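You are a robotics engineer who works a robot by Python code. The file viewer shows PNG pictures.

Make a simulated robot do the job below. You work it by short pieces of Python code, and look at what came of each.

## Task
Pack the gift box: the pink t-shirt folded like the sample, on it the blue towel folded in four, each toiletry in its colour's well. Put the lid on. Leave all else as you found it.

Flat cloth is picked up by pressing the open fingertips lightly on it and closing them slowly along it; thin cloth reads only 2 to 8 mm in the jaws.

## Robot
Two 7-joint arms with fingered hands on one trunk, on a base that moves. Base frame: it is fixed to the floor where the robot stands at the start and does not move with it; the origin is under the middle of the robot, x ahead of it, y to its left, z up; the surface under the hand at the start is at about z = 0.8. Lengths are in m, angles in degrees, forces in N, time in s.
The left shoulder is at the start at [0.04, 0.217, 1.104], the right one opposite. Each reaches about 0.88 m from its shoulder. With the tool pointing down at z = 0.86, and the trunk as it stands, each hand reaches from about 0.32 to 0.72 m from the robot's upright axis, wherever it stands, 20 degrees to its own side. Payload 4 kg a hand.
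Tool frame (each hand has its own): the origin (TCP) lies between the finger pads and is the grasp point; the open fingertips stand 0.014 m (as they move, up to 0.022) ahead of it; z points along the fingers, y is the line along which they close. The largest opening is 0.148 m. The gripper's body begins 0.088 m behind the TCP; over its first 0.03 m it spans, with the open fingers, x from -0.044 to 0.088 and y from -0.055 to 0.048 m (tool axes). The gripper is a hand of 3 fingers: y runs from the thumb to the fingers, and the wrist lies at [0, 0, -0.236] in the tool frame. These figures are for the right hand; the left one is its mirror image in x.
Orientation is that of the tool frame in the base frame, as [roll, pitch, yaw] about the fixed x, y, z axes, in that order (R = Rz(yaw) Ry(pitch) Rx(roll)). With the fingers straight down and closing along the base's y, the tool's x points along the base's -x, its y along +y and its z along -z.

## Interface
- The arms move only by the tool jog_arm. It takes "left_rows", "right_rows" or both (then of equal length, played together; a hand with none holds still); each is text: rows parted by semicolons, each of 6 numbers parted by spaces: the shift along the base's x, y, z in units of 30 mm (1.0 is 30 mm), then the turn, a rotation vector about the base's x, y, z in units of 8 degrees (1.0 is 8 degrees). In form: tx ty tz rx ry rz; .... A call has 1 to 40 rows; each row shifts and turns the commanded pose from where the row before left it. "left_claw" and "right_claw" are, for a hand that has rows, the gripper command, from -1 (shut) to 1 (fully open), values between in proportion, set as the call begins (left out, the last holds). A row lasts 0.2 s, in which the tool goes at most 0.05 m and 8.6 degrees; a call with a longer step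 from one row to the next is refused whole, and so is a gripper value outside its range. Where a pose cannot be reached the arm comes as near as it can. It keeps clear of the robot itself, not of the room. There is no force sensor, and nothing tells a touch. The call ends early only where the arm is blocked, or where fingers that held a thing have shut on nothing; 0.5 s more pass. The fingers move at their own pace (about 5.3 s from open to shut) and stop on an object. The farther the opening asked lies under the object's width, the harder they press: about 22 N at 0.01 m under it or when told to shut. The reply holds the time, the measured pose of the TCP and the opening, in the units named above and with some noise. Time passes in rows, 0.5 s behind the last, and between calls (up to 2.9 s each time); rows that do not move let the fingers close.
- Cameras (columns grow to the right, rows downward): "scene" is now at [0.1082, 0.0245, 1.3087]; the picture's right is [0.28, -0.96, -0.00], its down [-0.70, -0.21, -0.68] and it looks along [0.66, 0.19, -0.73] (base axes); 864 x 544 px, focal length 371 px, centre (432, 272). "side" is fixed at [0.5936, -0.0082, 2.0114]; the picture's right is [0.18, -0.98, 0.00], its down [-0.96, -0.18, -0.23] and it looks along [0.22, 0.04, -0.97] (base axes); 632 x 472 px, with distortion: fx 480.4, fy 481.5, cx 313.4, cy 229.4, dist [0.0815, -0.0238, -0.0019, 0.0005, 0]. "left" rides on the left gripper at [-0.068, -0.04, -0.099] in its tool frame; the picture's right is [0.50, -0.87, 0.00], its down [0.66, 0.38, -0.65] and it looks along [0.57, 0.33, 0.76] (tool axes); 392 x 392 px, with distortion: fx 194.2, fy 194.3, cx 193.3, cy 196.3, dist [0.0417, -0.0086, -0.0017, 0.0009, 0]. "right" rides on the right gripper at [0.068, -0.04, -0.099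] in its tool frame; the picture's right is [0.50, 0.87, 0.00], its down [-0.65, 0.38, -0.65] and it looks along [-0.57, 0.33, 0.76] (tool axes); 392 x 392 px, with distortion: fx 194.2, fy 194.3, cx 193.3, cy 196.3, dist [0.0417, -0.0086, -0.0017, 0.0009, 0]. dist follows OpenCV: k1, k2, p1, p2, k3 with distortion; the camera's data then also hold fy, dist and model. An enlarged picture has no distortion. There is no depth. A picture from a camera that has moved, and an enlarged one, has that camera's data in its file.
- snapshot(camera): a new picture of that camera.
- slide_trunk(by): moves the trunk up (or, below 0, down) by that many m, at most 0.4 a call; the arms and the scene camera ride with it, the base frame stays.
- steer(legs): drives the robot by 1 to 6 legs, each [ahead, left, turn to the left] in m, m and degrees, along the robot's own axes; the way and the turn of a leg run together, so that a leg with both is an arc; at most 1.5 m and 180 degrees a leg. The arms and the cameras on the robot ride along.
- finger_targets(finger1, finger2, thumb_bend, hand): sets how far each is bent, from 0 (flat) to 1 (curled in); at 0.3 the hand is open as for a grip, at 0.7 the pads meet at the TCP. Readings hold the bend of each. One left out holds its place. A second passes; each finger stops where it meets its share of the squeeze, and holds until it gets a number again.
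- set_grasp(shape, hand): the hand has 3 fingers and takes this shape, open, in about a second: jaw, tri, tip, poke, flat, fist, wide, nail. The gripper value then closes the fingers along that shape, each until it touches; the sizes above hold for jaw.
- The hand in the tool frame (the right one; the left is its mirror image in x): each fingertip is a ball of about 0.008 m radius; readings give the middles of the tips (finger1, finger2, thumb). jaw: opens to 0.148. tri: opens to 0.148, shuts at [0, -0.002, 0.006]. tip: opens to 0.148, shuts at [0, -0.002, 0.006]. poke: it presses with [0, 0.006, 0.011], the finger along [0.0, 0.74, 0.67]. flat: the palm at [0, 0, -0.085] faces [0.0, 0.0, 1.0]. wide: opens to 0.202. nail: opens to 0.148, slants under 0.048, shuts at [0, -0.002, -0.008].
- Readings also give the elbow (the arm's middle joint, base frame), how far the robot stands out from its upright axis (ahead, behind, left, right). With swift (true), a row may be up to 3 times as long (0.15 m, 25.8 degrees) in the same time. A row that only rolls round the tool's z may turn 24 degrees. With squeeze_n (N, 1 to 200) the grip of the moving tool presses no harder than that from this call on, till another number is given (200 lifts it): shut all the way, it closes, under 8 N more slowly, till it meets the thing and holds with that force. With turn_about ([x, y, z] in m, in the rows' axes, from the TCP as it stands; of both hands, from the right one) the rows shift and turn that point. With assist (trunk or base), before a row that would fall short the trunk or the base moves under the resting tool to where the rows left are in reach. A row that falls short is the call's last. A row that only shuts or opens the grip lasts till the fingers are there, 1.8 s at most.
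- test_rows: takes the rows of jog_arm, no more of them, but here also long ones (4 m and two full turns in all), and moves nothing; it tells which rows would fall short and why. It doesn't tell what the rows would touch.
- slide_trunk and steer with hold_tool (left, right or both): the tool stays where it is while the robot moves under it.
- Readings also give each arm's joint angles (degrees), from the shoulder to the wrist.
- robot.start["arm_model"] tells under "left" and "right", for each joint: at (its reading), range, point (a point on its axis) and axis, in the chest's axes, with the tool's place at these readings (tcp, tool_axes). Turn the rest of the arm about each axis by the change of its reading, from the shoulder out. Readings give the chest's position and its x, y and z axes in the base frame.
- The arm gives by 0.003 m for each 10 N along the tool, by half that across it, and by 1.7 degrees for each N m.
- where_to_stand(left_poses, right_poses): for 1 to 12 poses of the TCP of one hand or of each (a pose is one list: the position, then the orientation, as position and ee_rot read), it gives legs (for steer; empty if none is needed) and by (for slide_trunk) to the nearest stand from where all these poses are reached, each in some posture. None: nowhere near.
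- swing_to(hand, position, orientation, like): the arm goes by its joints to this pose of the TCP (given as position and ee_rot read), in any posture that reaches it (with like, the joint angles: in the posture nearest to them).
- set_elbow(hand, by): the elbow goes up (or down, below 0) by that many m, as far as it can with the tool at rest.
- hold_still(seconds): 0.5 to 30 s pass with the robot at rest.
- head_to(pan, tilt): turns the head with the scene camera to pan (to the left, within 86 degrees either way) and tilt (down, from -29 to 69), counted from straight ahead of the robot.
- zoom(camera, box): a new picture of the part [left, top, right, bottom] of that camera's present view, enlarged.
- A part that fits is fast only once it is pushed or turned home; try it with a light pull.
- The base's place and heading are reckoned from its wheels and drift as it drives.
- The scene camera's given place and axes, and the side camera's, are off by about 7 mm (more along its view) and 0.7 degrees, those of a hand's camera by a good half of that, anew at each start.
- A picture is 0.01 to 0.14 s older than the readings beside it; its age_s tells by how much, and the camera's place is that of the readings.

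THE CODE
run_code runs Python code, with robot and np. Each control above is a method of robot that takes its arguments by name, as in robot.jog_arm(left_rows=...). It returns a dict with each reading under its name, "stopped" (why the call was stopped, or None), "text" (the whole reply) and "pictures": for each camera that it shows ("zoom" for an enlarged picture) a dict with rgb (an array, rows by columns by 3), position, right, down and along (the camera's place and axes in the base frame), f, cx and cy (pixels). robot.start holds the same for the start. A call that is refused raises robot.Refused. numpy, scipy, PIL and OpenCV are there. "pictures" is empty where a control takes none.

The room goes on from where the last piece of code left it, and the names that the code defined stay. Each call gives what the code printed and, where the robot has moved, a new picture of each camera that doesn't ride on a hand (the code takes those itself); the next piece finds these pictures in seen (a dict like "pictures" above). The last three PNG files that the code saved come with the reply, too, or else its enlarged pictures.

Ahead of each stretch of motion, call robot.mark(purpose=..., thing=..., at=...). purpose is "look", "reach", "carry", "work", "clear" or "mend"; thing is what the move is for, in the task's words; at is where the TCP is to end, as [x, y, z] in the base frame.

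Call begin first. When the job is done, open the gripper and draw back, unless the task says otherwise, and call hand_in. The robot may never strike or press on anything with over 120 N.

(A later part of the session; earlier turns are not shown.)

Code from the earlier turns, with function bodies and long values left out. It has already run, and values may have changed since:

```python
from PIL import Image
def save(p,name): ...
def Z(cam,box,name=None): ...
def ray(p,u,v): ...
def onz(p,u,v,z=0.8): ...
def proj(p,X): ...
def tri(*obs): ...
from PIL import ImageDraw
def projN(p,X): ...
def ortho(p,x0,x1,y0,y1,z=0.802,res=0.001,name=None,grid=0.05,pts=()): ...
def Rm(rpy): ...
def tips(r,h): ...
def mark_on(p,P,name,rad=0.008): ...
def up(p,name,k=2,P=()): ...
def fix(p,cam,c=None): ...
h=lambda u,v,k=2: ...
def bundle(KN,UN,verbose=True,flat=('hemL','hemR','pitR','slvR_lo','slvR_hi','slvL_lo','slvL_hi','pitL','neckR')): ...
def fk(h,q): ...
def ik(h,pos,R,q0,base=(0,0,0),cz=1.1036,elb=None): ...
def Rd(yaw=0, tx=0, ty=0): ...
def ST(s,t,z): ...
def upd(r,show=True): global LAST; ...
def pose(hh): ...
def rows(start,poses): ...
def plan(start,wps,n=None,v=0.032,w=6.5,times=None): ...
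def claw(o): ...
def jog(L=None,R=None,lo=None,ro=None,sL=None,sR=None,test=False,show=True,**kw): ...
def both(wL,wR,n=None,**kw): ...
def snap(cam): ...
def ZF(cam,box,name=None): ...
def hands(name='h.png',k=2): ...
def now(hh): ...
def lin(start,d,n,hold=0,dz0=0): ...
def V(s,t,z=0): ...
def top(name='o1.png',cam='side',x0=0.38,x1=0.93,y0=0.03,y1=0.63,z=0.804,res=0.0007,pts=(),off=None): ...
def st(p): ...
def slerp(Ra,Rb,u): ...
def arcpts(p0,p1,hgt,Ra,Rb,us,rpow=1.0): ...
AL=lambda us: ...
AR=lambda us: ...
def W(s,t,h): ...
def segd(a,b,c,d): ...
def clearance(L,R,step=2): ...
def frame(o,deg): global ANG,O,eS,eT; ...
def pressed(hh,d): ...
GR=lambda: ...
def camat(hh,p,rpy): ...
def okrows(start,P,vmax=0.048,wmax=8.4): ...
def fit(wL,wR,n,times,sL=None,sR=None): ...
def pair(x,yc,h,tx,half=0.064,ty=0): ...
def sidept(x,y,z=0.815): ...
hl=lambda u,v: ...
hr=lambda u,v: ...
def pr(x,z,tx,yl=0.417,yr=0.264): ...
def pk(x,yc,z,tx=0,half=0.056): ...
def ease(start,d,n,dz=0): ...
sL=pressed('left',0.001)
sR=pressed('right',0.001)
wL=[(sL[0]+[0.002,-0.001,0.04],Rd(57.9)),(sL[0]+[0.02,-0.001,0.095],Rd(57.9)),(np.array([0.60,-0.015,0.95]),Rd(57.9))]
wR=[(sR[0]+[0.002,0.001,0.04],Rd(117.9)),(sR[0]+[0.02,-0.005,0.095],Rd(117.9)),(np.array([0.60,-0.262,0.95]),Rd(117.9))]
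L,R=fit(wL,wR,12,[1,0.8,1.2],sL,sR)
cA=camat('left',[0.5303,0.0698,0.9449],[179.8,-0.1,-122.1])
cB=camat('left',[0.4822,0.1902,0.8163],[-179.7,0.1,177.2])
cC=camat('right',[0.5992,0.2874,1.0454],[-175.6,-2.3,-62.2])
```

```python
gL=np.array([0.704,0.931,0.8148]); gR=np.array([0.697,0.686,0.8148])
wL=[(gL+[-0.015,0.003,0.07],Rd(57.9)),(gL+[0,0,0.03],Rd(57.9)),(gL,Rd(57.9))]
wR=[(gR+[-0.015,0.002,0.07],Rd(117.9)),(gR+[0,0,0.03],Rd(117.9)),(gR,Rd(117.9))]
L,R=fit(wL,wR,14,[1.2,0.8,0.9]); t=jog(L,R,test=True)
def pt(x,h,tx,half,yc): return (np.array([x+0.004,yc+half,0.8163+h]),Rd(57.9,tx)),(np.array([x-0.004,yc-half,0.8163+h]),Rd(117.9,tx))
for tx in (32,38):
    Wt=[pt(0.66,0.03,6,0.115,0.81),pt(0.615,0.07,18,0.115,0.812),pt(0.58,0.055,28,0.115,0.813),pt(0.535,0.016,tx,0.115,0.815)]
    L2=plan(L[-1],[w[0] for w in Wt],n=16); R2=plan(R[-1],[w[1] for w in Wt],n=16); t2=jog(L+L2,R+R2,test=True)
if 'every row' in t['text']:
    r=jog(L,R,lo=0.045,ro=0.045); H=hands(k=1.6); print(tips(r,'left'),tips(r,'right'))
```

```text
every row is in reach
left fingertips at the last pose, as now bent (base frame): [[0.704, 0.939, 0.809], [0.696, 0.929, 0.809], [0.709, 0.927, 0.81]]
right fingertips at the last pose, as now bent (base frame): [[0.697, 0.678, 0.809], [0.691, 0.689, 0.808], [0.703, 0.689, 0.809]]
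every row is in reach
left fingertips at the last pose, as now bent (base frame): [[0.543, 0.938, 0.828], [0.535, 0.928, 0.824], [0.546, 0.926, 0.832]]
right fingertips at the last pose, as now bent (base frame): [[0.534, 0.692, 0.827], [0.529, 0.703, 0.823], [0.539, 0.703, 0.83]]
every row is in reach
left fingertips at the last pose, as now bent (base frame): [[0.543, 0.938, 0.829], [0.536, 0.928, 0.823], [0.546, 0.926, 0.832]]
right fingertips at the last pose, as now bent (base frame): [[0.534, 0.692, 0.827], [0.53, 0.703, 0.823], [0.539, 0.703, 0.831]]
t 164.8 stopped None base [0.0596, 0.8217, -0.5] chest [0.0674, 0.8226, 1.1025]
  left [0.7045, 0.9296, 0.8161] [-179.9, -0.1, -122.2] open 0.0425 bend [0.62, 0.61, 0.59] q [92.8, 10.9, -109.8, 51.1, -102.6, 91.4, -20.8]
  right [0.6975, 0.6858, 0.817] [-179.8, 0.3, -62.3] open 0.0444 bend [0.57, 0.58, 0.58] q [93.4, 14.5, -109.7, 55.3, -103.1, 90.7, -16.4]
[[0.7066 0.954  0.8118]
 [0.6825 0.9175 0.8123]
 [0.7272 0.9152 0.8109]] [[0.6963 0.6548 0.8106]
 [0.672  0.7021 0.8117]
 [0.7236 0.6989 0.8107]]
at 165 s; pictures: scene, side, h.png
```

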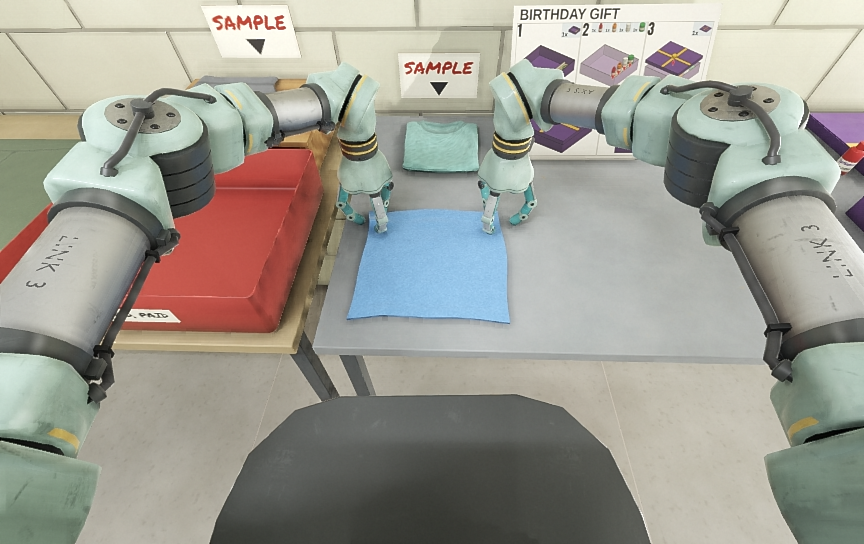

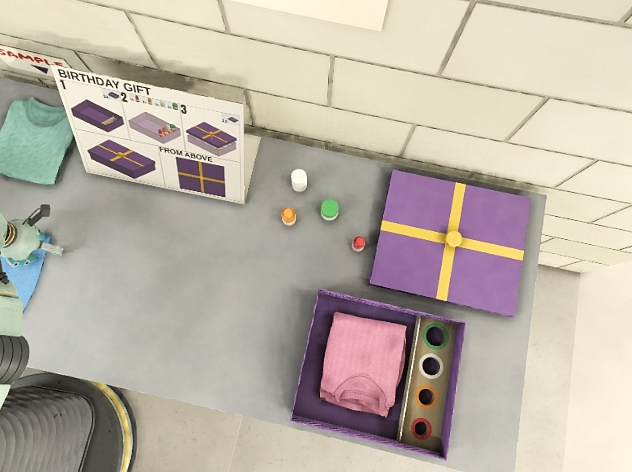

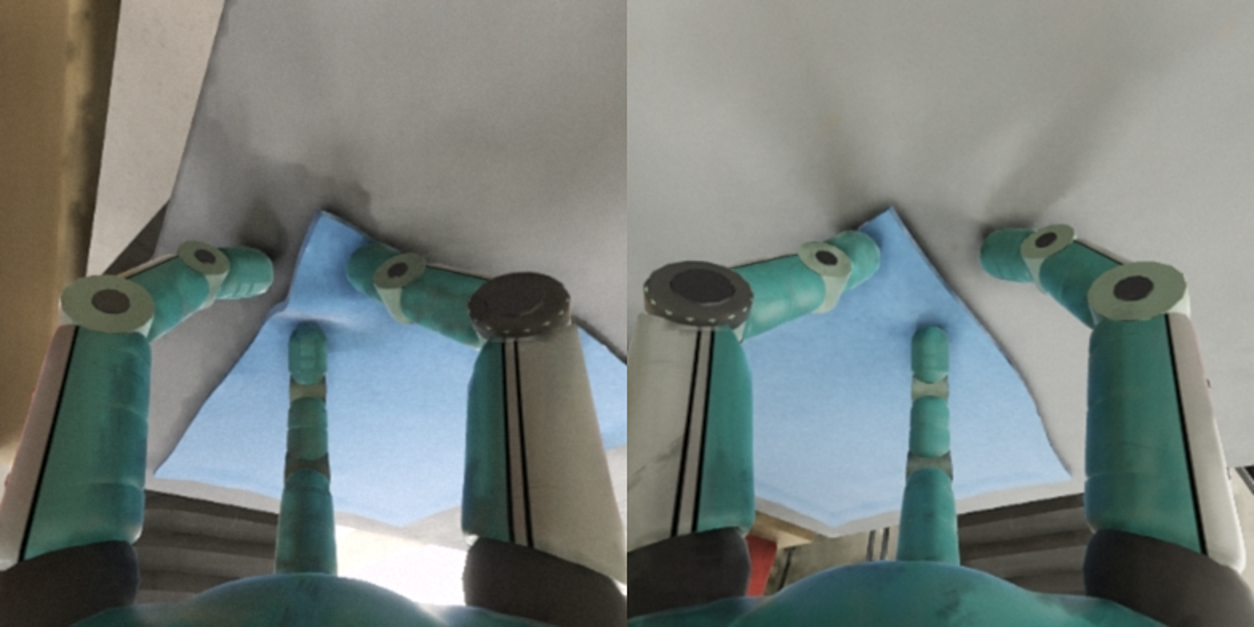

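```python
r=jog(lin(pose('left'),[-0.008,-0.007,0],4,5,-0.001),lin(pose('right'),[-0.011,0.008,0],5,4,-0.001),lo=0,ro=0)
print(r['left_fingertips'],r['right_fingertips']); H=hands(k=1.6)
top('o1.png',cam='scene',x0=0.42,x1=0.80,y0=0.62,y1=1.05,res=0.0005,z=0.805);
```

```text
t 167.3 stopped None base [0.0596, 0.8217, -0.5] chest [0.0672, 0.823, 1.1024]
  left [0.6962, 0.9237, 0.8156] [180.0, -0.1, -122.2] open 0.0181 bend [0.72, 0.71, 0.66] q [93.2, 11.5, -109.7, 54.5, -103.2, 90.9, -17.8]
  right [0.6869, 0.6946, 0.8167] [-179.8, 0.0, -62.3] open 0.0007 bend [0.71, 0.67, 0.7] q [93.8, 15.1, -109.6, 59.6, -103.9, 90.1, -12.5]
[[-0.0065, 0.0032, 0.0006], [0.0093, 0.0036, 0.0022], [0.0002, -0.0105, 0.0036]] [[0.0048, 0.0028, 0.0061], [-0.011, 0.0066, 0.0068], [0.0002, -0.0075, 0.0058]]
at 167 s; pictures: scene, side, h.png, o1.png
```

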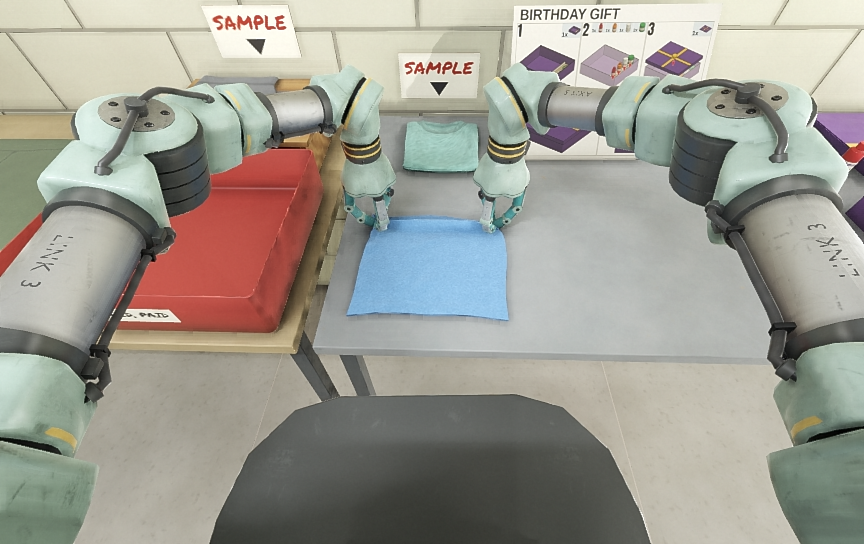

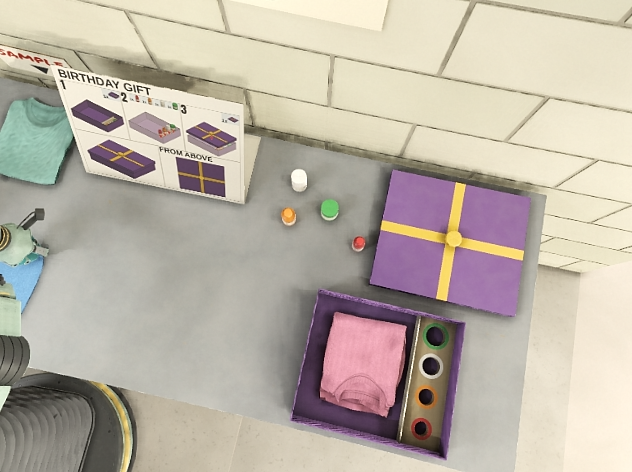

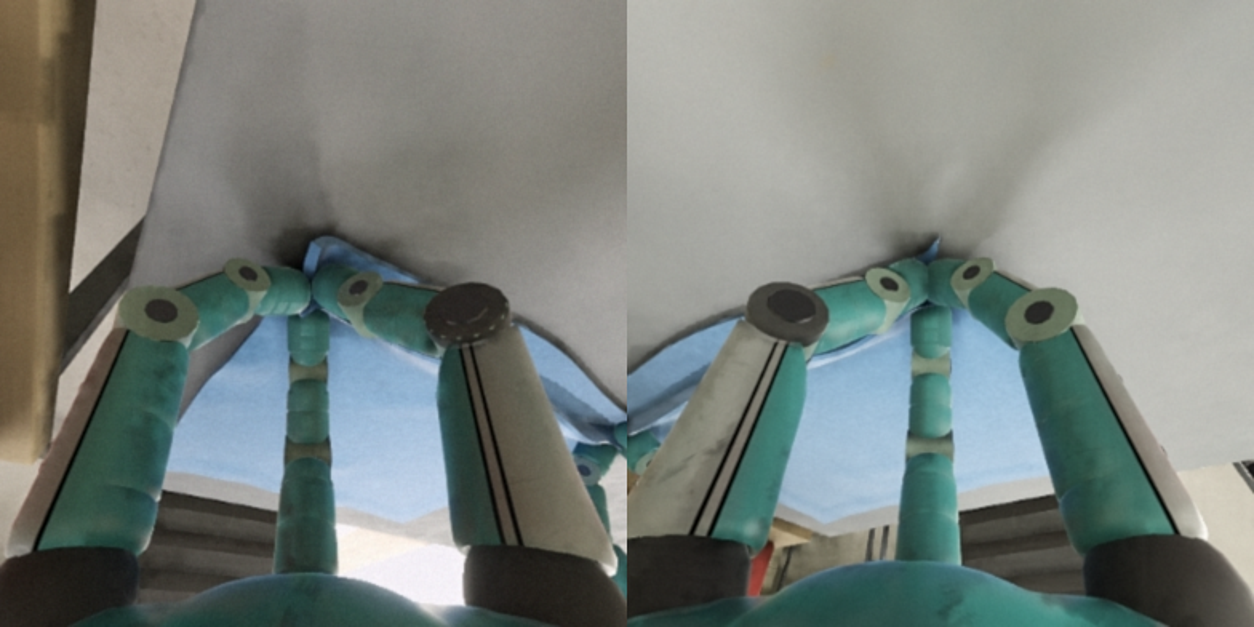

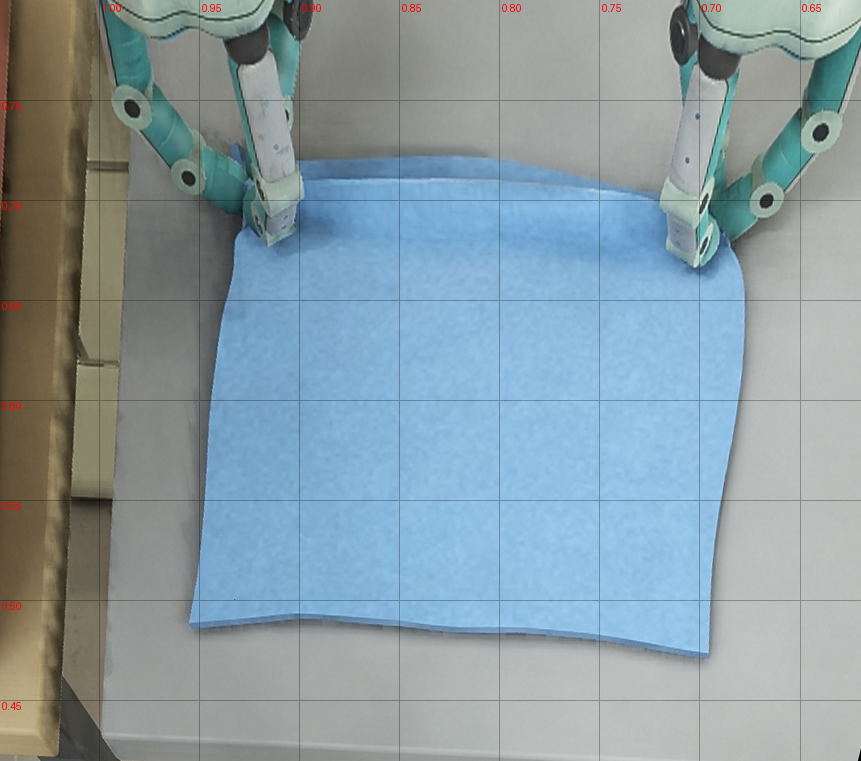

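```python
sL=(np.array([0.696,0.924,0.8138]),Rd(57.9)); sR=(np.array([0.686,0.694,0.8138]),Rd(117.9))
L=plan(sL,[(np.array([0.678,0.925,0.843]),Rd(57.9,5))],n=6); R=plan(sR,[(np.array([0.668,0.695,0.843]),Rd(117.9,5))],n=6)
robot.mark(purpose='work',thing='blue towel, first fold',at=[0.54,0.932,0.83])
r=jog(L,R,sL=sL,sR=sR); print(r['left_fingertips'],r['right_fingertips']); H=hands(k=1.6); a=ZF('scene',[320,170,550,330],'z1.png')
```

```text
t 169.1 stopped None base [0.0596, 0.8217, -0.5] chest [0.0682, 0.8227, 1.1024]
  left [0.6779, 0.9243, 0.843] [-175.9, 2.6, -122.1] open 0.0181 bend [0.72, 0.71, 0.66] q [97.4, 17.5, -108.9, 71.1, -107.4, 87.4, -5.2]
  right [0.6678, 0.6948, 0.8427] [-175.6, -2.3, -62.3] open 0.0007 bend [0.71, 0.68, 0.71] q [97.7, 20.7, -108.9, 75.2, -108.3, 87.0, -0.6]
[[-0.0065, 0.0032, 0.0006], [0.0093, 0.0036, 0.0022], [0.0001, -0.0121, 0.0034]] [[0.0048, 0.0028, 0.0061], [-0.0111, 0.007, 0.0053], [0.0002, -0.0075, 0.0058]]
at 169 s; pictures: scene, side, h.png, z1.png
```

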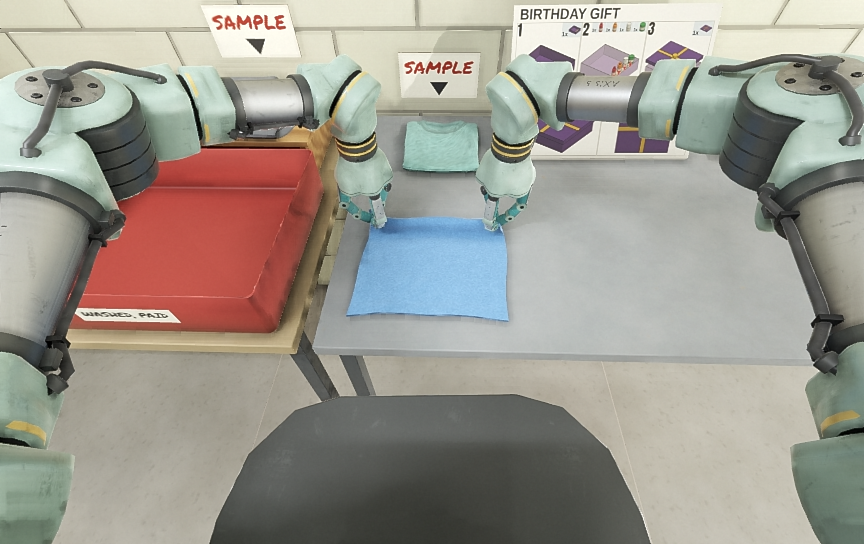

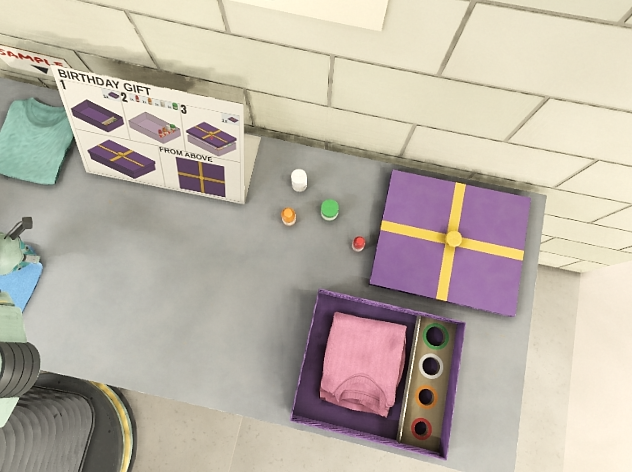

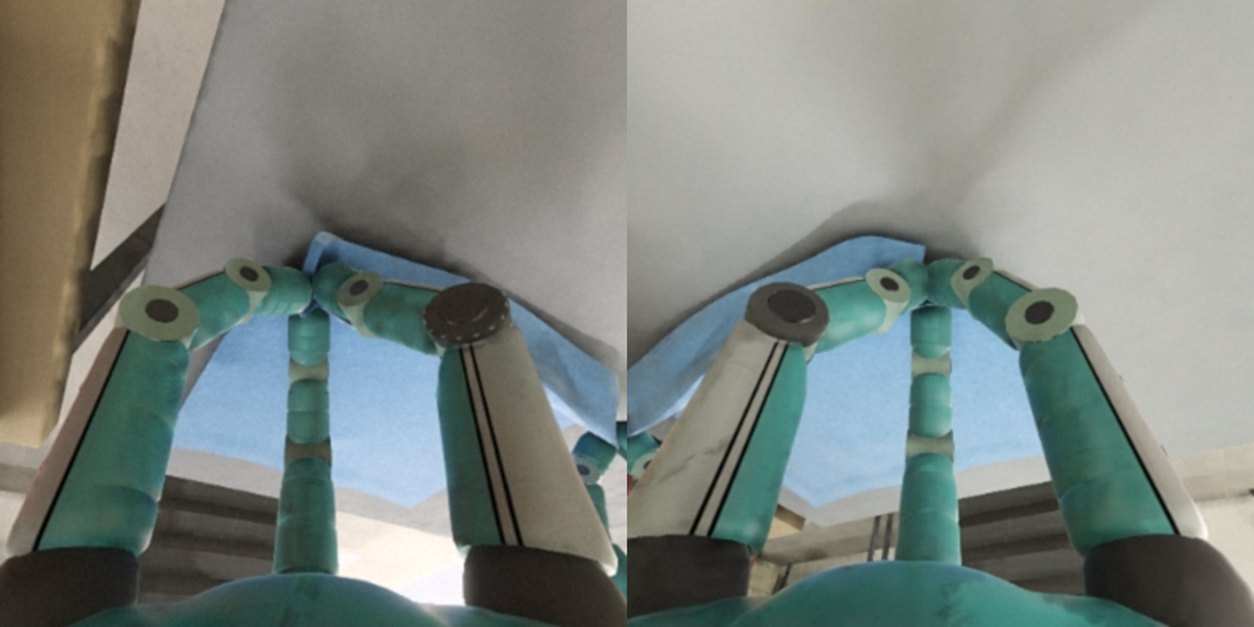

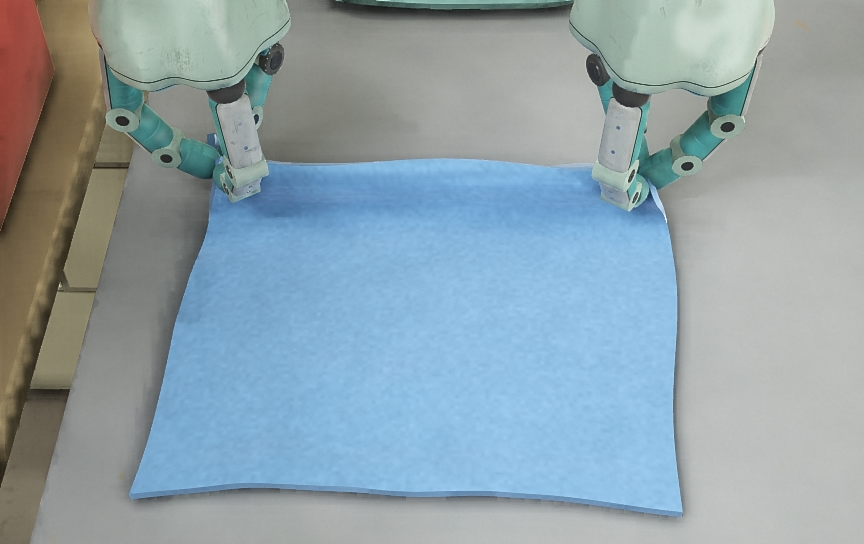

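```python
def pt(x,h,tx,dy=0): return (np.array([x+0.009,0.928+dy,0.8163+h]),Rd(57.9,tx)),(np.array([x-0.009,0.698+dy,0.8163+h]),Rd(117.9,tx))
Wt=[pt(0.632,0.054,18,0),pt(0.60,0.045,30,0.002),pt(0.568,0.018,40,0.005)]
L,R=fit([w[0] for w in Wt],[w[1] for w in Wt],13,[1,0.9,1]); t=jog(L,R,test=True)
if 'every row' in t['text']:
    r=jog(L,R); H=hands(k=1.6); a=ZF('scene',[320,190,550,350],'z1.png')
    ortho(H[0],0.44,0.70,0.66,1.0,z=0.81,res=0.0005,name='o1.png');
```

```text
every row is in reach
left fingertips at the last pose, as now bent (base frame): [[0.578, 0.941, 0.834], [0.572, 0.928, 0.828], [0.586, 0.927, 0.839]]
right fingertips at the last pose, as now bent (base frame): [[0.563, 0.697, 0.83], [0.553, 0.709, 0.823], [0.568, 0.706, 0.834]]
t 172.4 stopped None base [0.0596, 0.8217, -0.5] chest [0.0671, 0.8227, 1.1021]
  left [0.5766, 0.933, 0.834] [-144.6, 19.8, -115.8] open 0.0178 bend [0.72, 0.71, 0.66] q [109.0, 21.0, -133.7, 128.1, -163.8, 80.7, 71.0]
  right [0.5594, 0.7027, 0.8352] [-143.9, -17.6, -68.0] open 0.0011 bend [0.71, 0.68, 0.7] q [117.9, 11.1, -146.5, 131.2, -163.9, 70.8, 94.1]
at 173 s; pictures: scene, side, h.png, z1.png, o1.png
```

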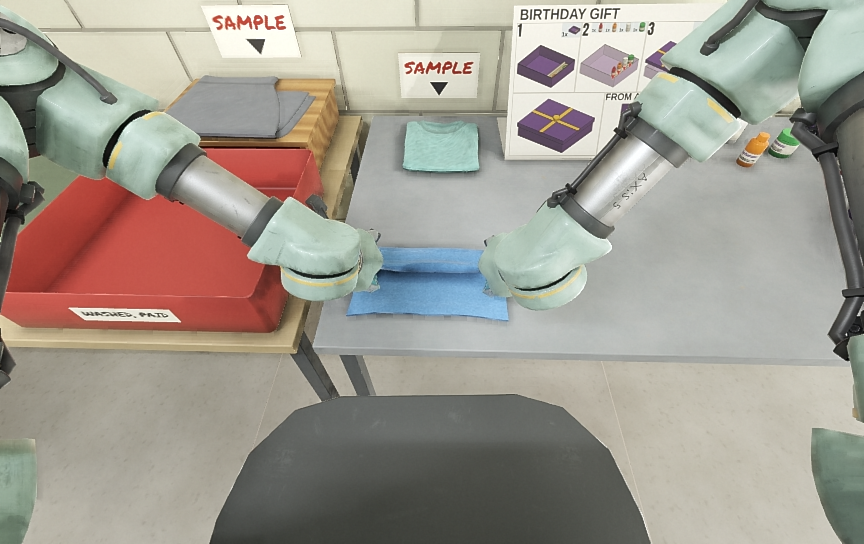

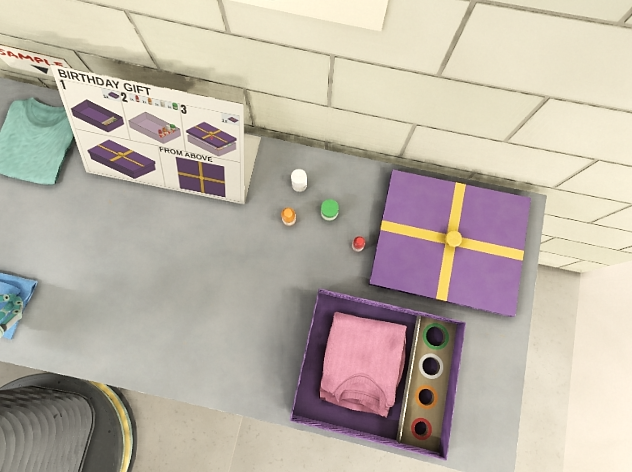

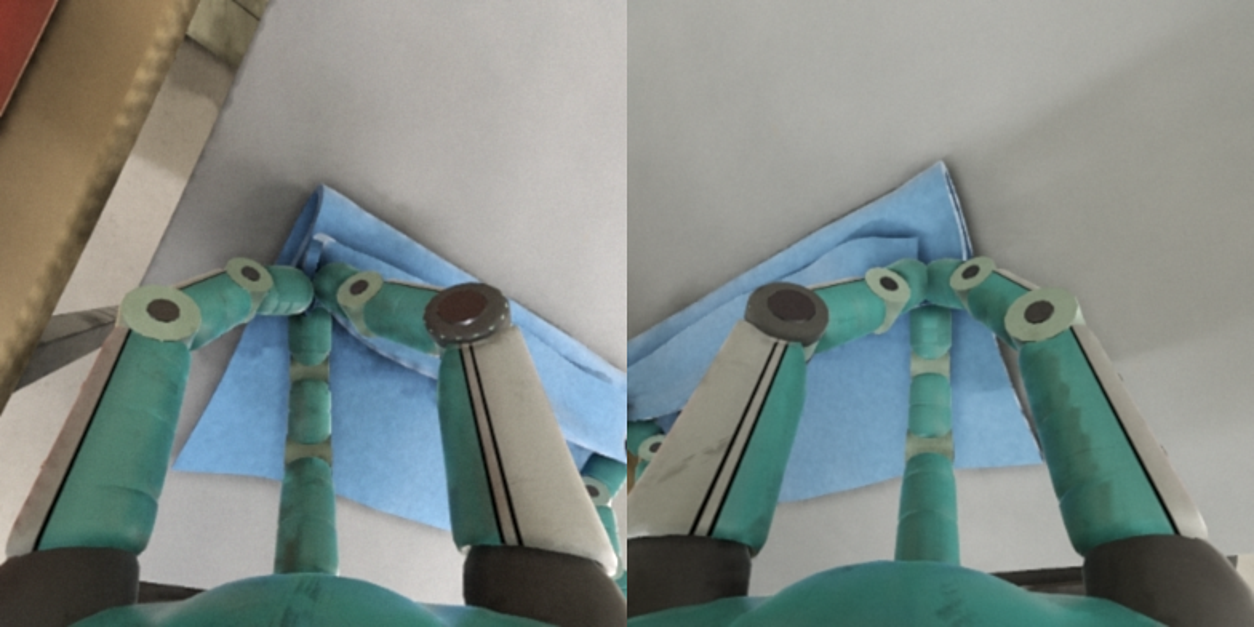

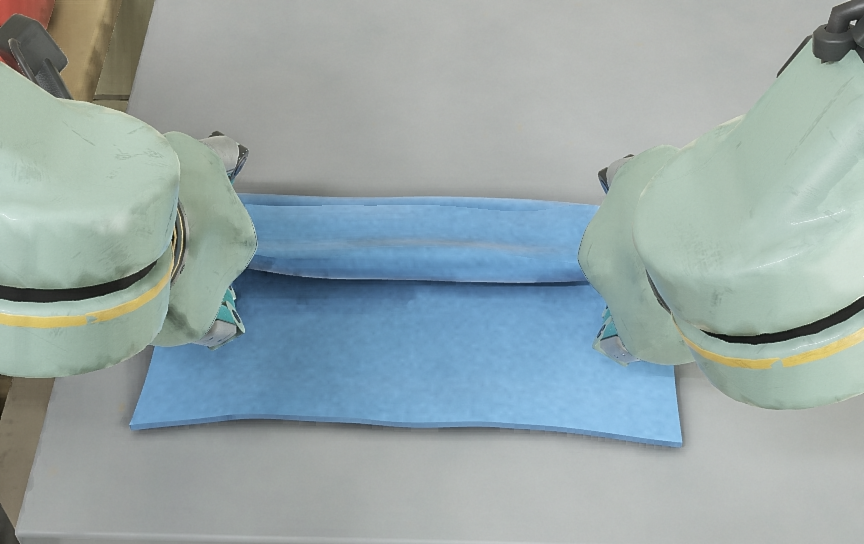

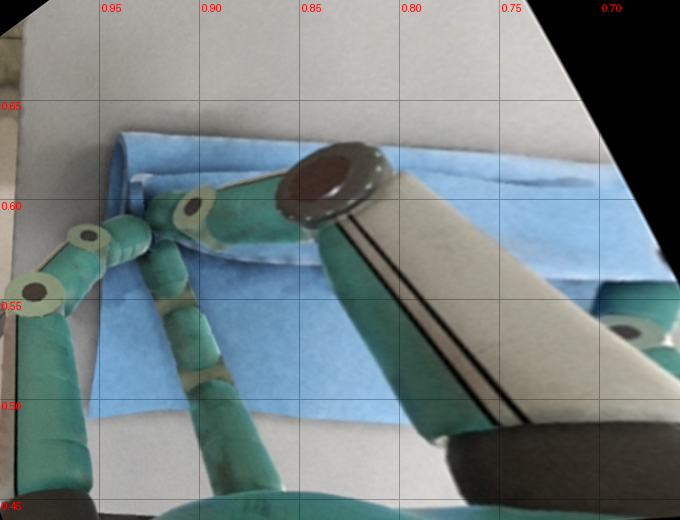

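```python
Wt=[pt(0.543,0.014,33,0.006)]
L,R=fit([w[0] for w in Wt],[w[1] for w in Wt],5,[1]); t=jog(L,R,test=True)
if 'every row' in t['text']:
    r=jog(L,R,show=False); Hs=[snap('left'),snap('right')]
    robot.mark(purpose='clear',thing='blue towel',at=[0.548,0.94,0.838])
    wL=[(pose('left')[0]+[-0.004,0.005,0.008],Rd(57.9,28))]; wR=[(pose('right')[0]+[-0.004,-0.005,0.008],Rd(117.9,28))]
    L,R=fit(wL,wR,7,[1]); r=jog(L,R,lo=0.045,ro=0.045)
    H=hands(k=1.6); a=ZF('scene',[320,190,550,350],'z1.png'); print(tips(r,'left'),tips(r,'right'))
    ortho(H[0],0.44,0.70,0.66,1.0,z=0.81,res=0.0005,name='o1.png');
```

```text
every row is in reach
left fingertips at the last pose, as now bent (base frame): [[0.554, 0.941, 0.831], [0.546, 0.929, 0.825], [0.563, 0.928, 0.833]]
right fingertips at the last pose, as now bent (base frame): [[0.538, 0.699, 0.825], [0.527, 0.711, 0.819], [0.542, 0.707, 0.828]]
t 175.8 stopped None base [0.0596, 0.8217, -0.5] chest [0.0669, 0.8228, 1.1013]
  left [0.5474, 0.939, 0.8388] [-155.3, 14.6, -118.9] open 0.0459 bend [0.58, 0.58, 0.58] q [112.0, 24.2, -130.1, 127.8, -144.6, 73.2, 62.5]
  right [0.5297, 0.6991, 0.8377] [-154.7, -12.5, -64.8] open 0.0455 bend [0.58, 0.57, 0.58] q [113.7, 23.3, -132.5, 130.8, -145.7, 71.7, 70.4]
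[[0.5515 0.9683 0.8337]
 [0.5273 0.9253 0.8214]
 [0.5736 0.923  0.8456]] [[0.5319 0.6681 0.8317]
 [0.5083 0.716  0.8204]
 [0.5568 0.714  0.8456]]
at 176 s; pictures: scene, side, h.png, z1.png, o1.png
```

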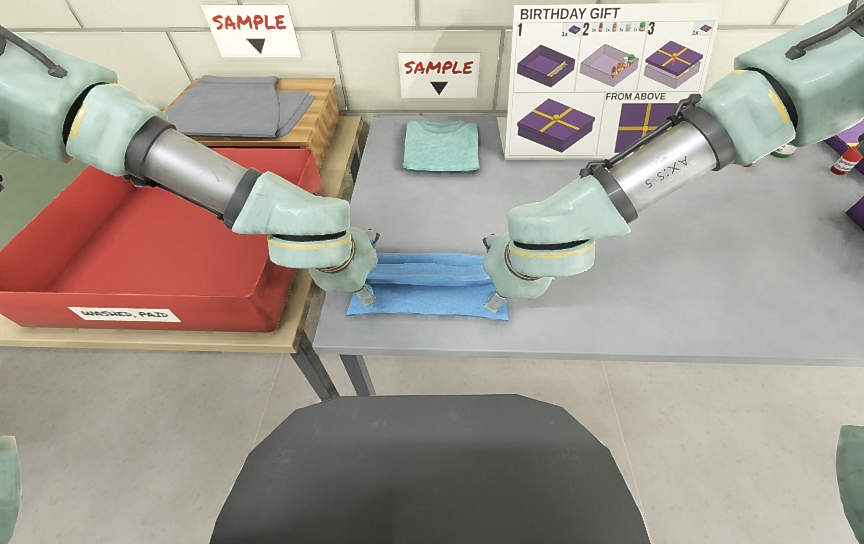

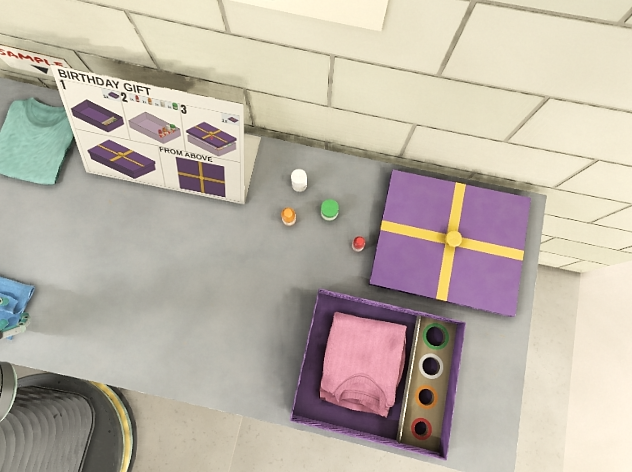

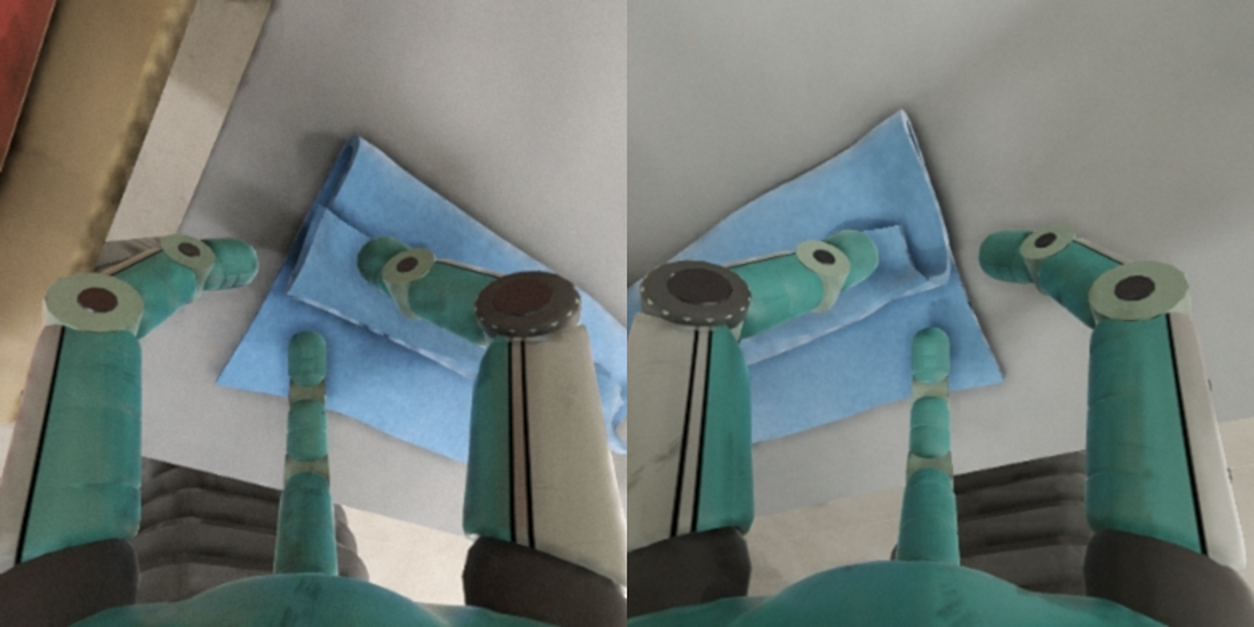

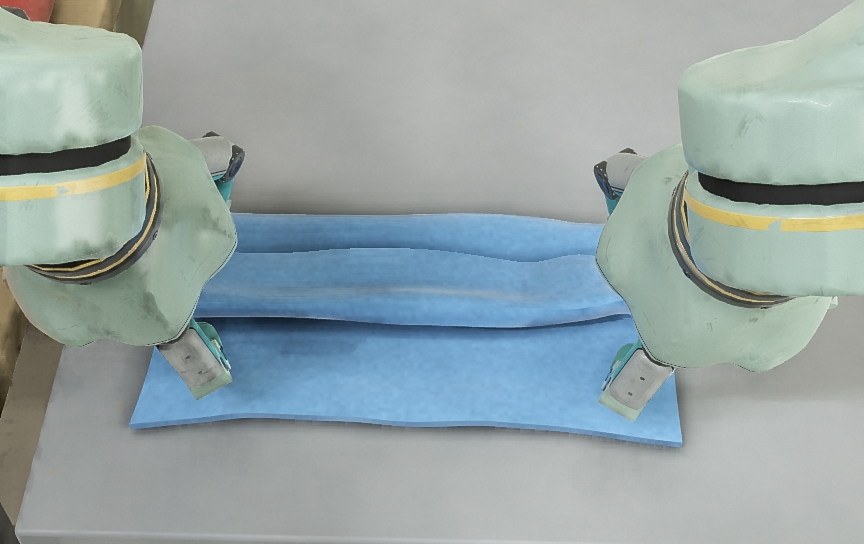

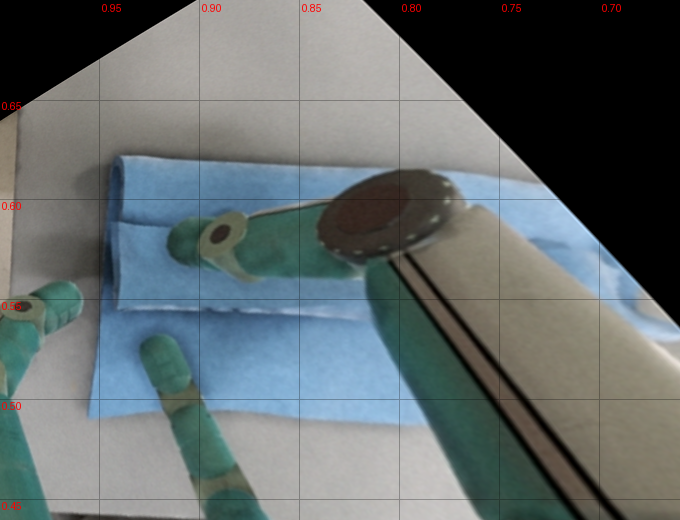

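```python
def epi(pa,u,v,pb,name,zs=(0.805,0.81,0.815,0.82,0.825,0.83)):
    I=Image.fromarray(np.asarray(pb['rgb']).astype(np.uint8)); d=ImageDraw.Draw(I)
    for z in zs:
        X=onz(pa,u,v,z); uu,vv=proj(pb,X); d.ellipse([uu-1.5,vv-1.5,uu+1.5,vv+1.5],fill=(255,0,0)); print(z,X,round(uu),round(vv))
    I.save(name)
sdz=ZF('side',[0,265,60,350]); up(sdz,'z2.png',2)
a1=ZF('left',[150,60,330,240]); up(a1,'z3.png',2); a2=ZF('right',[60,50,240,230]); up(a2,'z4.png',2)
sc=snap('scene')
print('main fold L',onz(H[0],358/1.6,137/1.6,0.812),'R',onz(H[1],(903-627)/1.6,110/1.6,0.812))
for z in (0.812,0.816,0.82,0.824): print(z,onz(a,250,252,z),onz(H[0],375/1.6,236/1.6,z),'|',onz(a,585,255,z),onz(H[1],(880-627)/1.6,227/1.6,z))
```

```text
main fold L [0.621  0.9407 0.812 ] R [0.6035 0.6782 0.812 ]
0.812 [0.5878 0.9046 0.812 ] [0.5879 0.9135 0.812 ] | [0.5814 0.7313 0.812 ] [0.5699 0.7115 0.812 ]
0.816 [0.5844 0.9038 0.816 ] [0.5872 0.9151 0.816 ] | [0.578 0.732 0.816] [0.5691 0.7098 0.816 ]
0.82 [0.581  0.9031 0.82  ] [0.5865 0.9168 0.82  ] | [0.5747 0.7327 0.82  ] [0.5683 0.7082 0.82  ]
0.824 [0.5775 0.9024 0.824 ] [0.5859 0.9185 0.824 ] | [0.5713 0.7334 0.824 ] [0.5675 0.7066 0.824 ]
at 176 s; pictures: z2.png, z3.png, z4.png
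```

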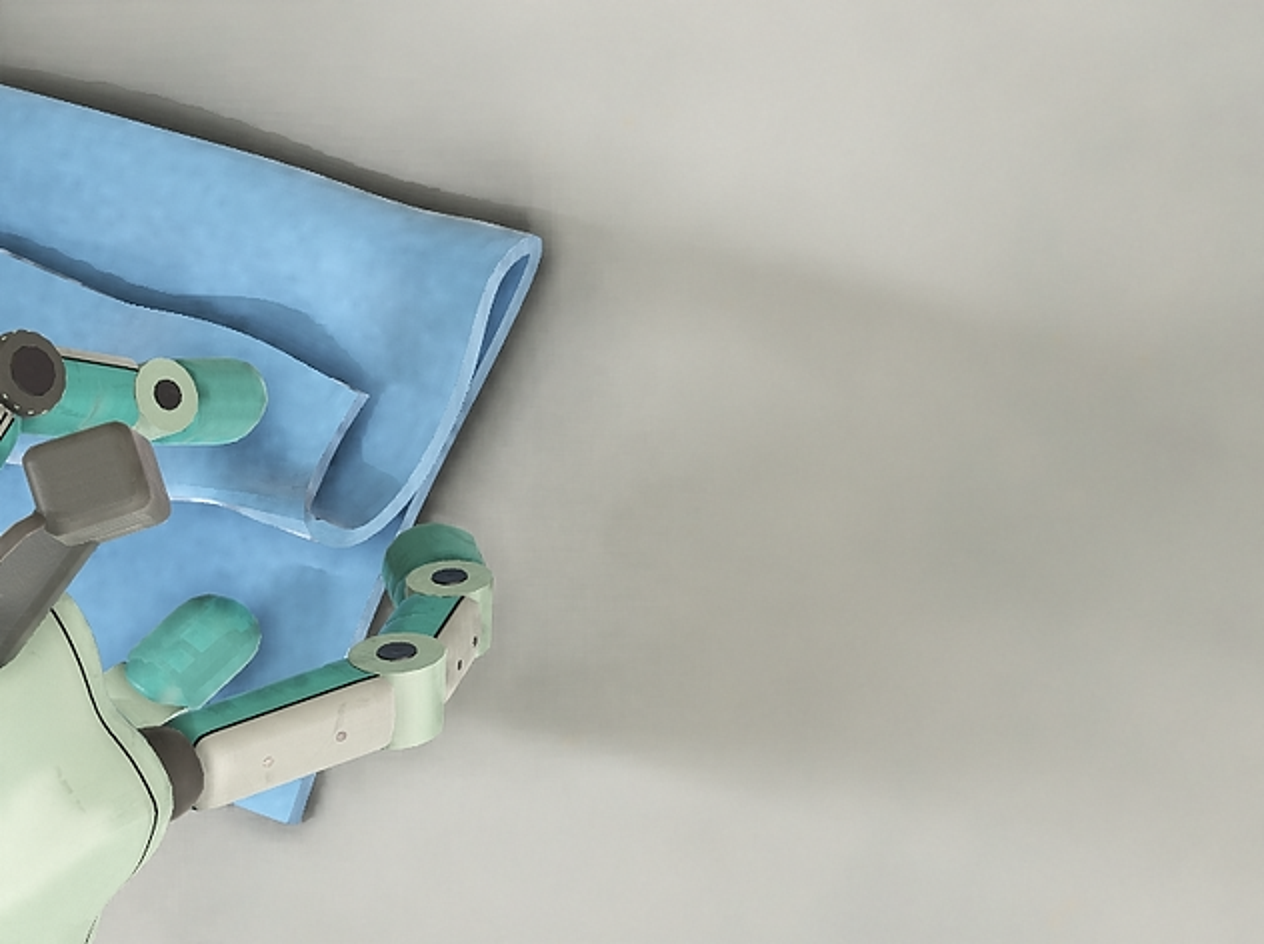

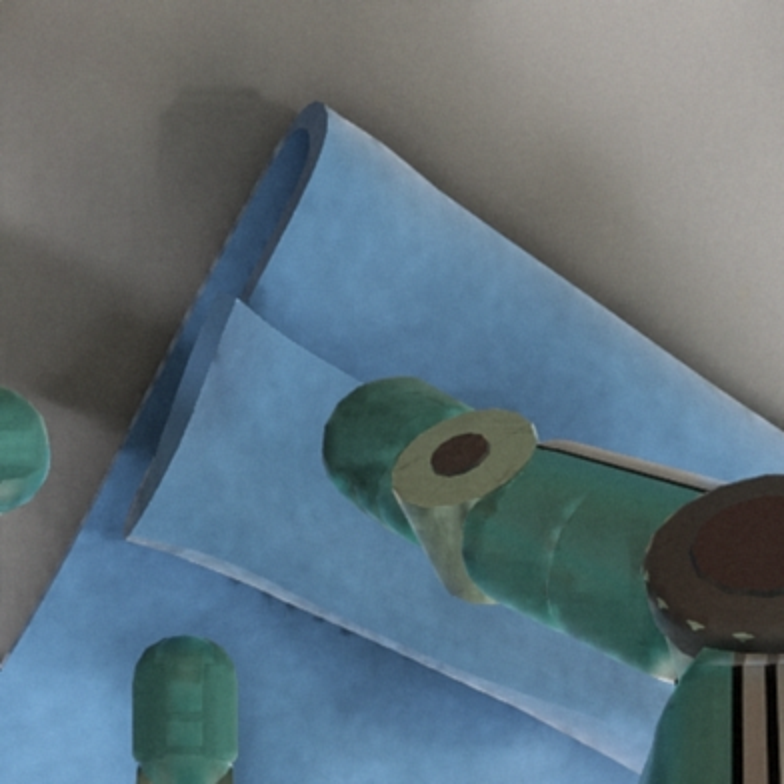

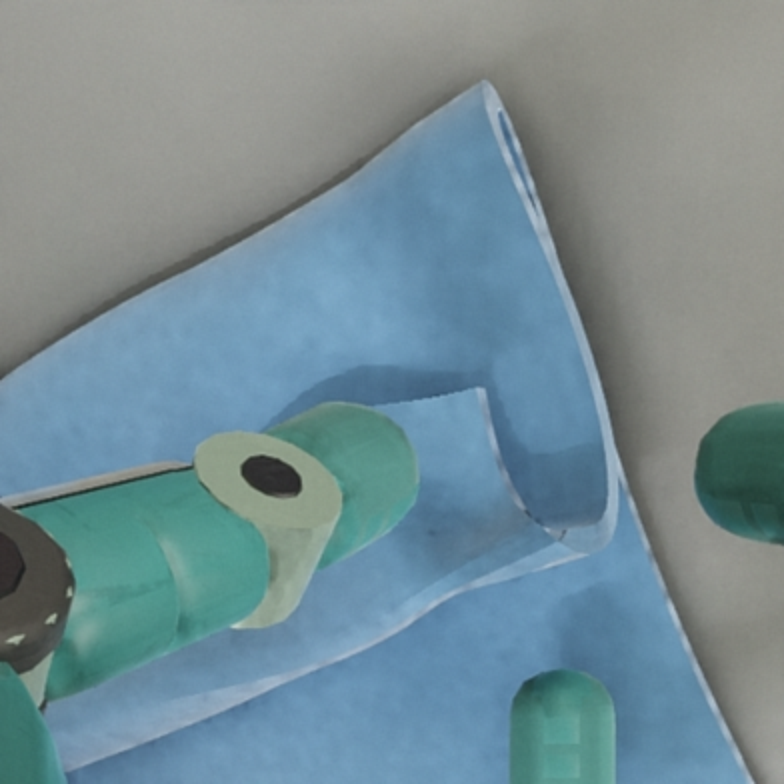

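```python
print('tray',onz(sc,281,295,0.88),onz(sc,279,331,0.80))
def byThumb(X,R_,o): # TCP for a wanted thumb-tip centre
    return np.array(X)-R_@np.array([0,-(o/2+0.008),0.006]),R_
o=0.095; RLs=Rd(57.9,-6); RRs=Rd(117.9,-6)
wL=[(pose('left')[0]+[0,0,0.02],Rd(57.9,16)),byThumb([0.604,0.90,0.84],RLs,o),byThumb([0.604,0.90,0.819],RLs,o)]
wR=[(pose('right')[0]+[0,0,0.022],Rd(117.9,16)),byThumb([0.592,0.722,0.845],RRs,o),byThumb([0.592,0.722,0.819],RRs,o)]
L,R=fit(wL,wR,12,[1,1.2,0.9])
wL2=[byThumb([0.58,0.901,0.8182],RLs,o),byThumb([0.535,0.904,0.820],RLs,o)]
wR2=[byThumb([0.567,0.724,0.8182],RRs,o),byThumb([0.52,0.727,0.820],RRs,o)]
L2=plan(L[-1],wL2,n=9,times=[0.6,1]); R2=plan(R[-1],wR2,n=9,times=[0.6,1])
t=jog(L+L2,R+R2,test=True)
if 'every row' in t['text']:
    robot.mark(purpose='work',thing='blue towel, stroke the folded edge flat',at=[0.43,0.935,0.83])
    r=jog(L+L2,R+R2,lo=o,ro=o); print(tips(r,'left'),tips(r,'right')); H=hands(k=1.6); a=ZF('scene',[320,190,550,350],'z1.png')
```

```text
tray [0.4749 1.0322 0.88  ] [0.4633 1.0586 0.8   ]
every row is in reach
left fingertips at the last pose, as now bent (base frame): [[0.489, 0.963, 0.825], [0.462, 0.919, 0.828], [0.515, 0.917, 0.822]]
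right fingertips at the last pose, as now bent (base frame): [[0.471, 0.67, 0.825], [0.445, 0.718, 0.828], [0.499, 0.716, 0.822]]
t 180.4 stopped None base [0.0596, 0.8217, -0.5] chest [0.0671, 0.8229, 1.1026]
  left [0.489, 0.9332, 0.8314] [174.7, -3.1, -121.8] open 0.0951 bend [0.45, 0.44, 0.45] q [110.1, 24.3, -125.0, 110.8, -93.9, 71.8, 23.6]
  right [0.472, 0.7013, 0.8313] [174.6, 2.5, -62.4] open 0.0947 bend [0.45, 0.44, 0.45] q [110.3, 25.5, -124.7, 114.7, -96.1, 71.9, 30.3]
[[0.4898 0.9889 0.826 ]
 [0.4397 0.9075 0.8308]
 [0.5348 0.9041 0.8208]] [[0.4689 0.645  0.8253]
 [0.4255 0.7306 0.83  ]
 [0.5204 0.727  0.82  ]]
at 180 s; pictures: scene, side, h.png, z1.png
```

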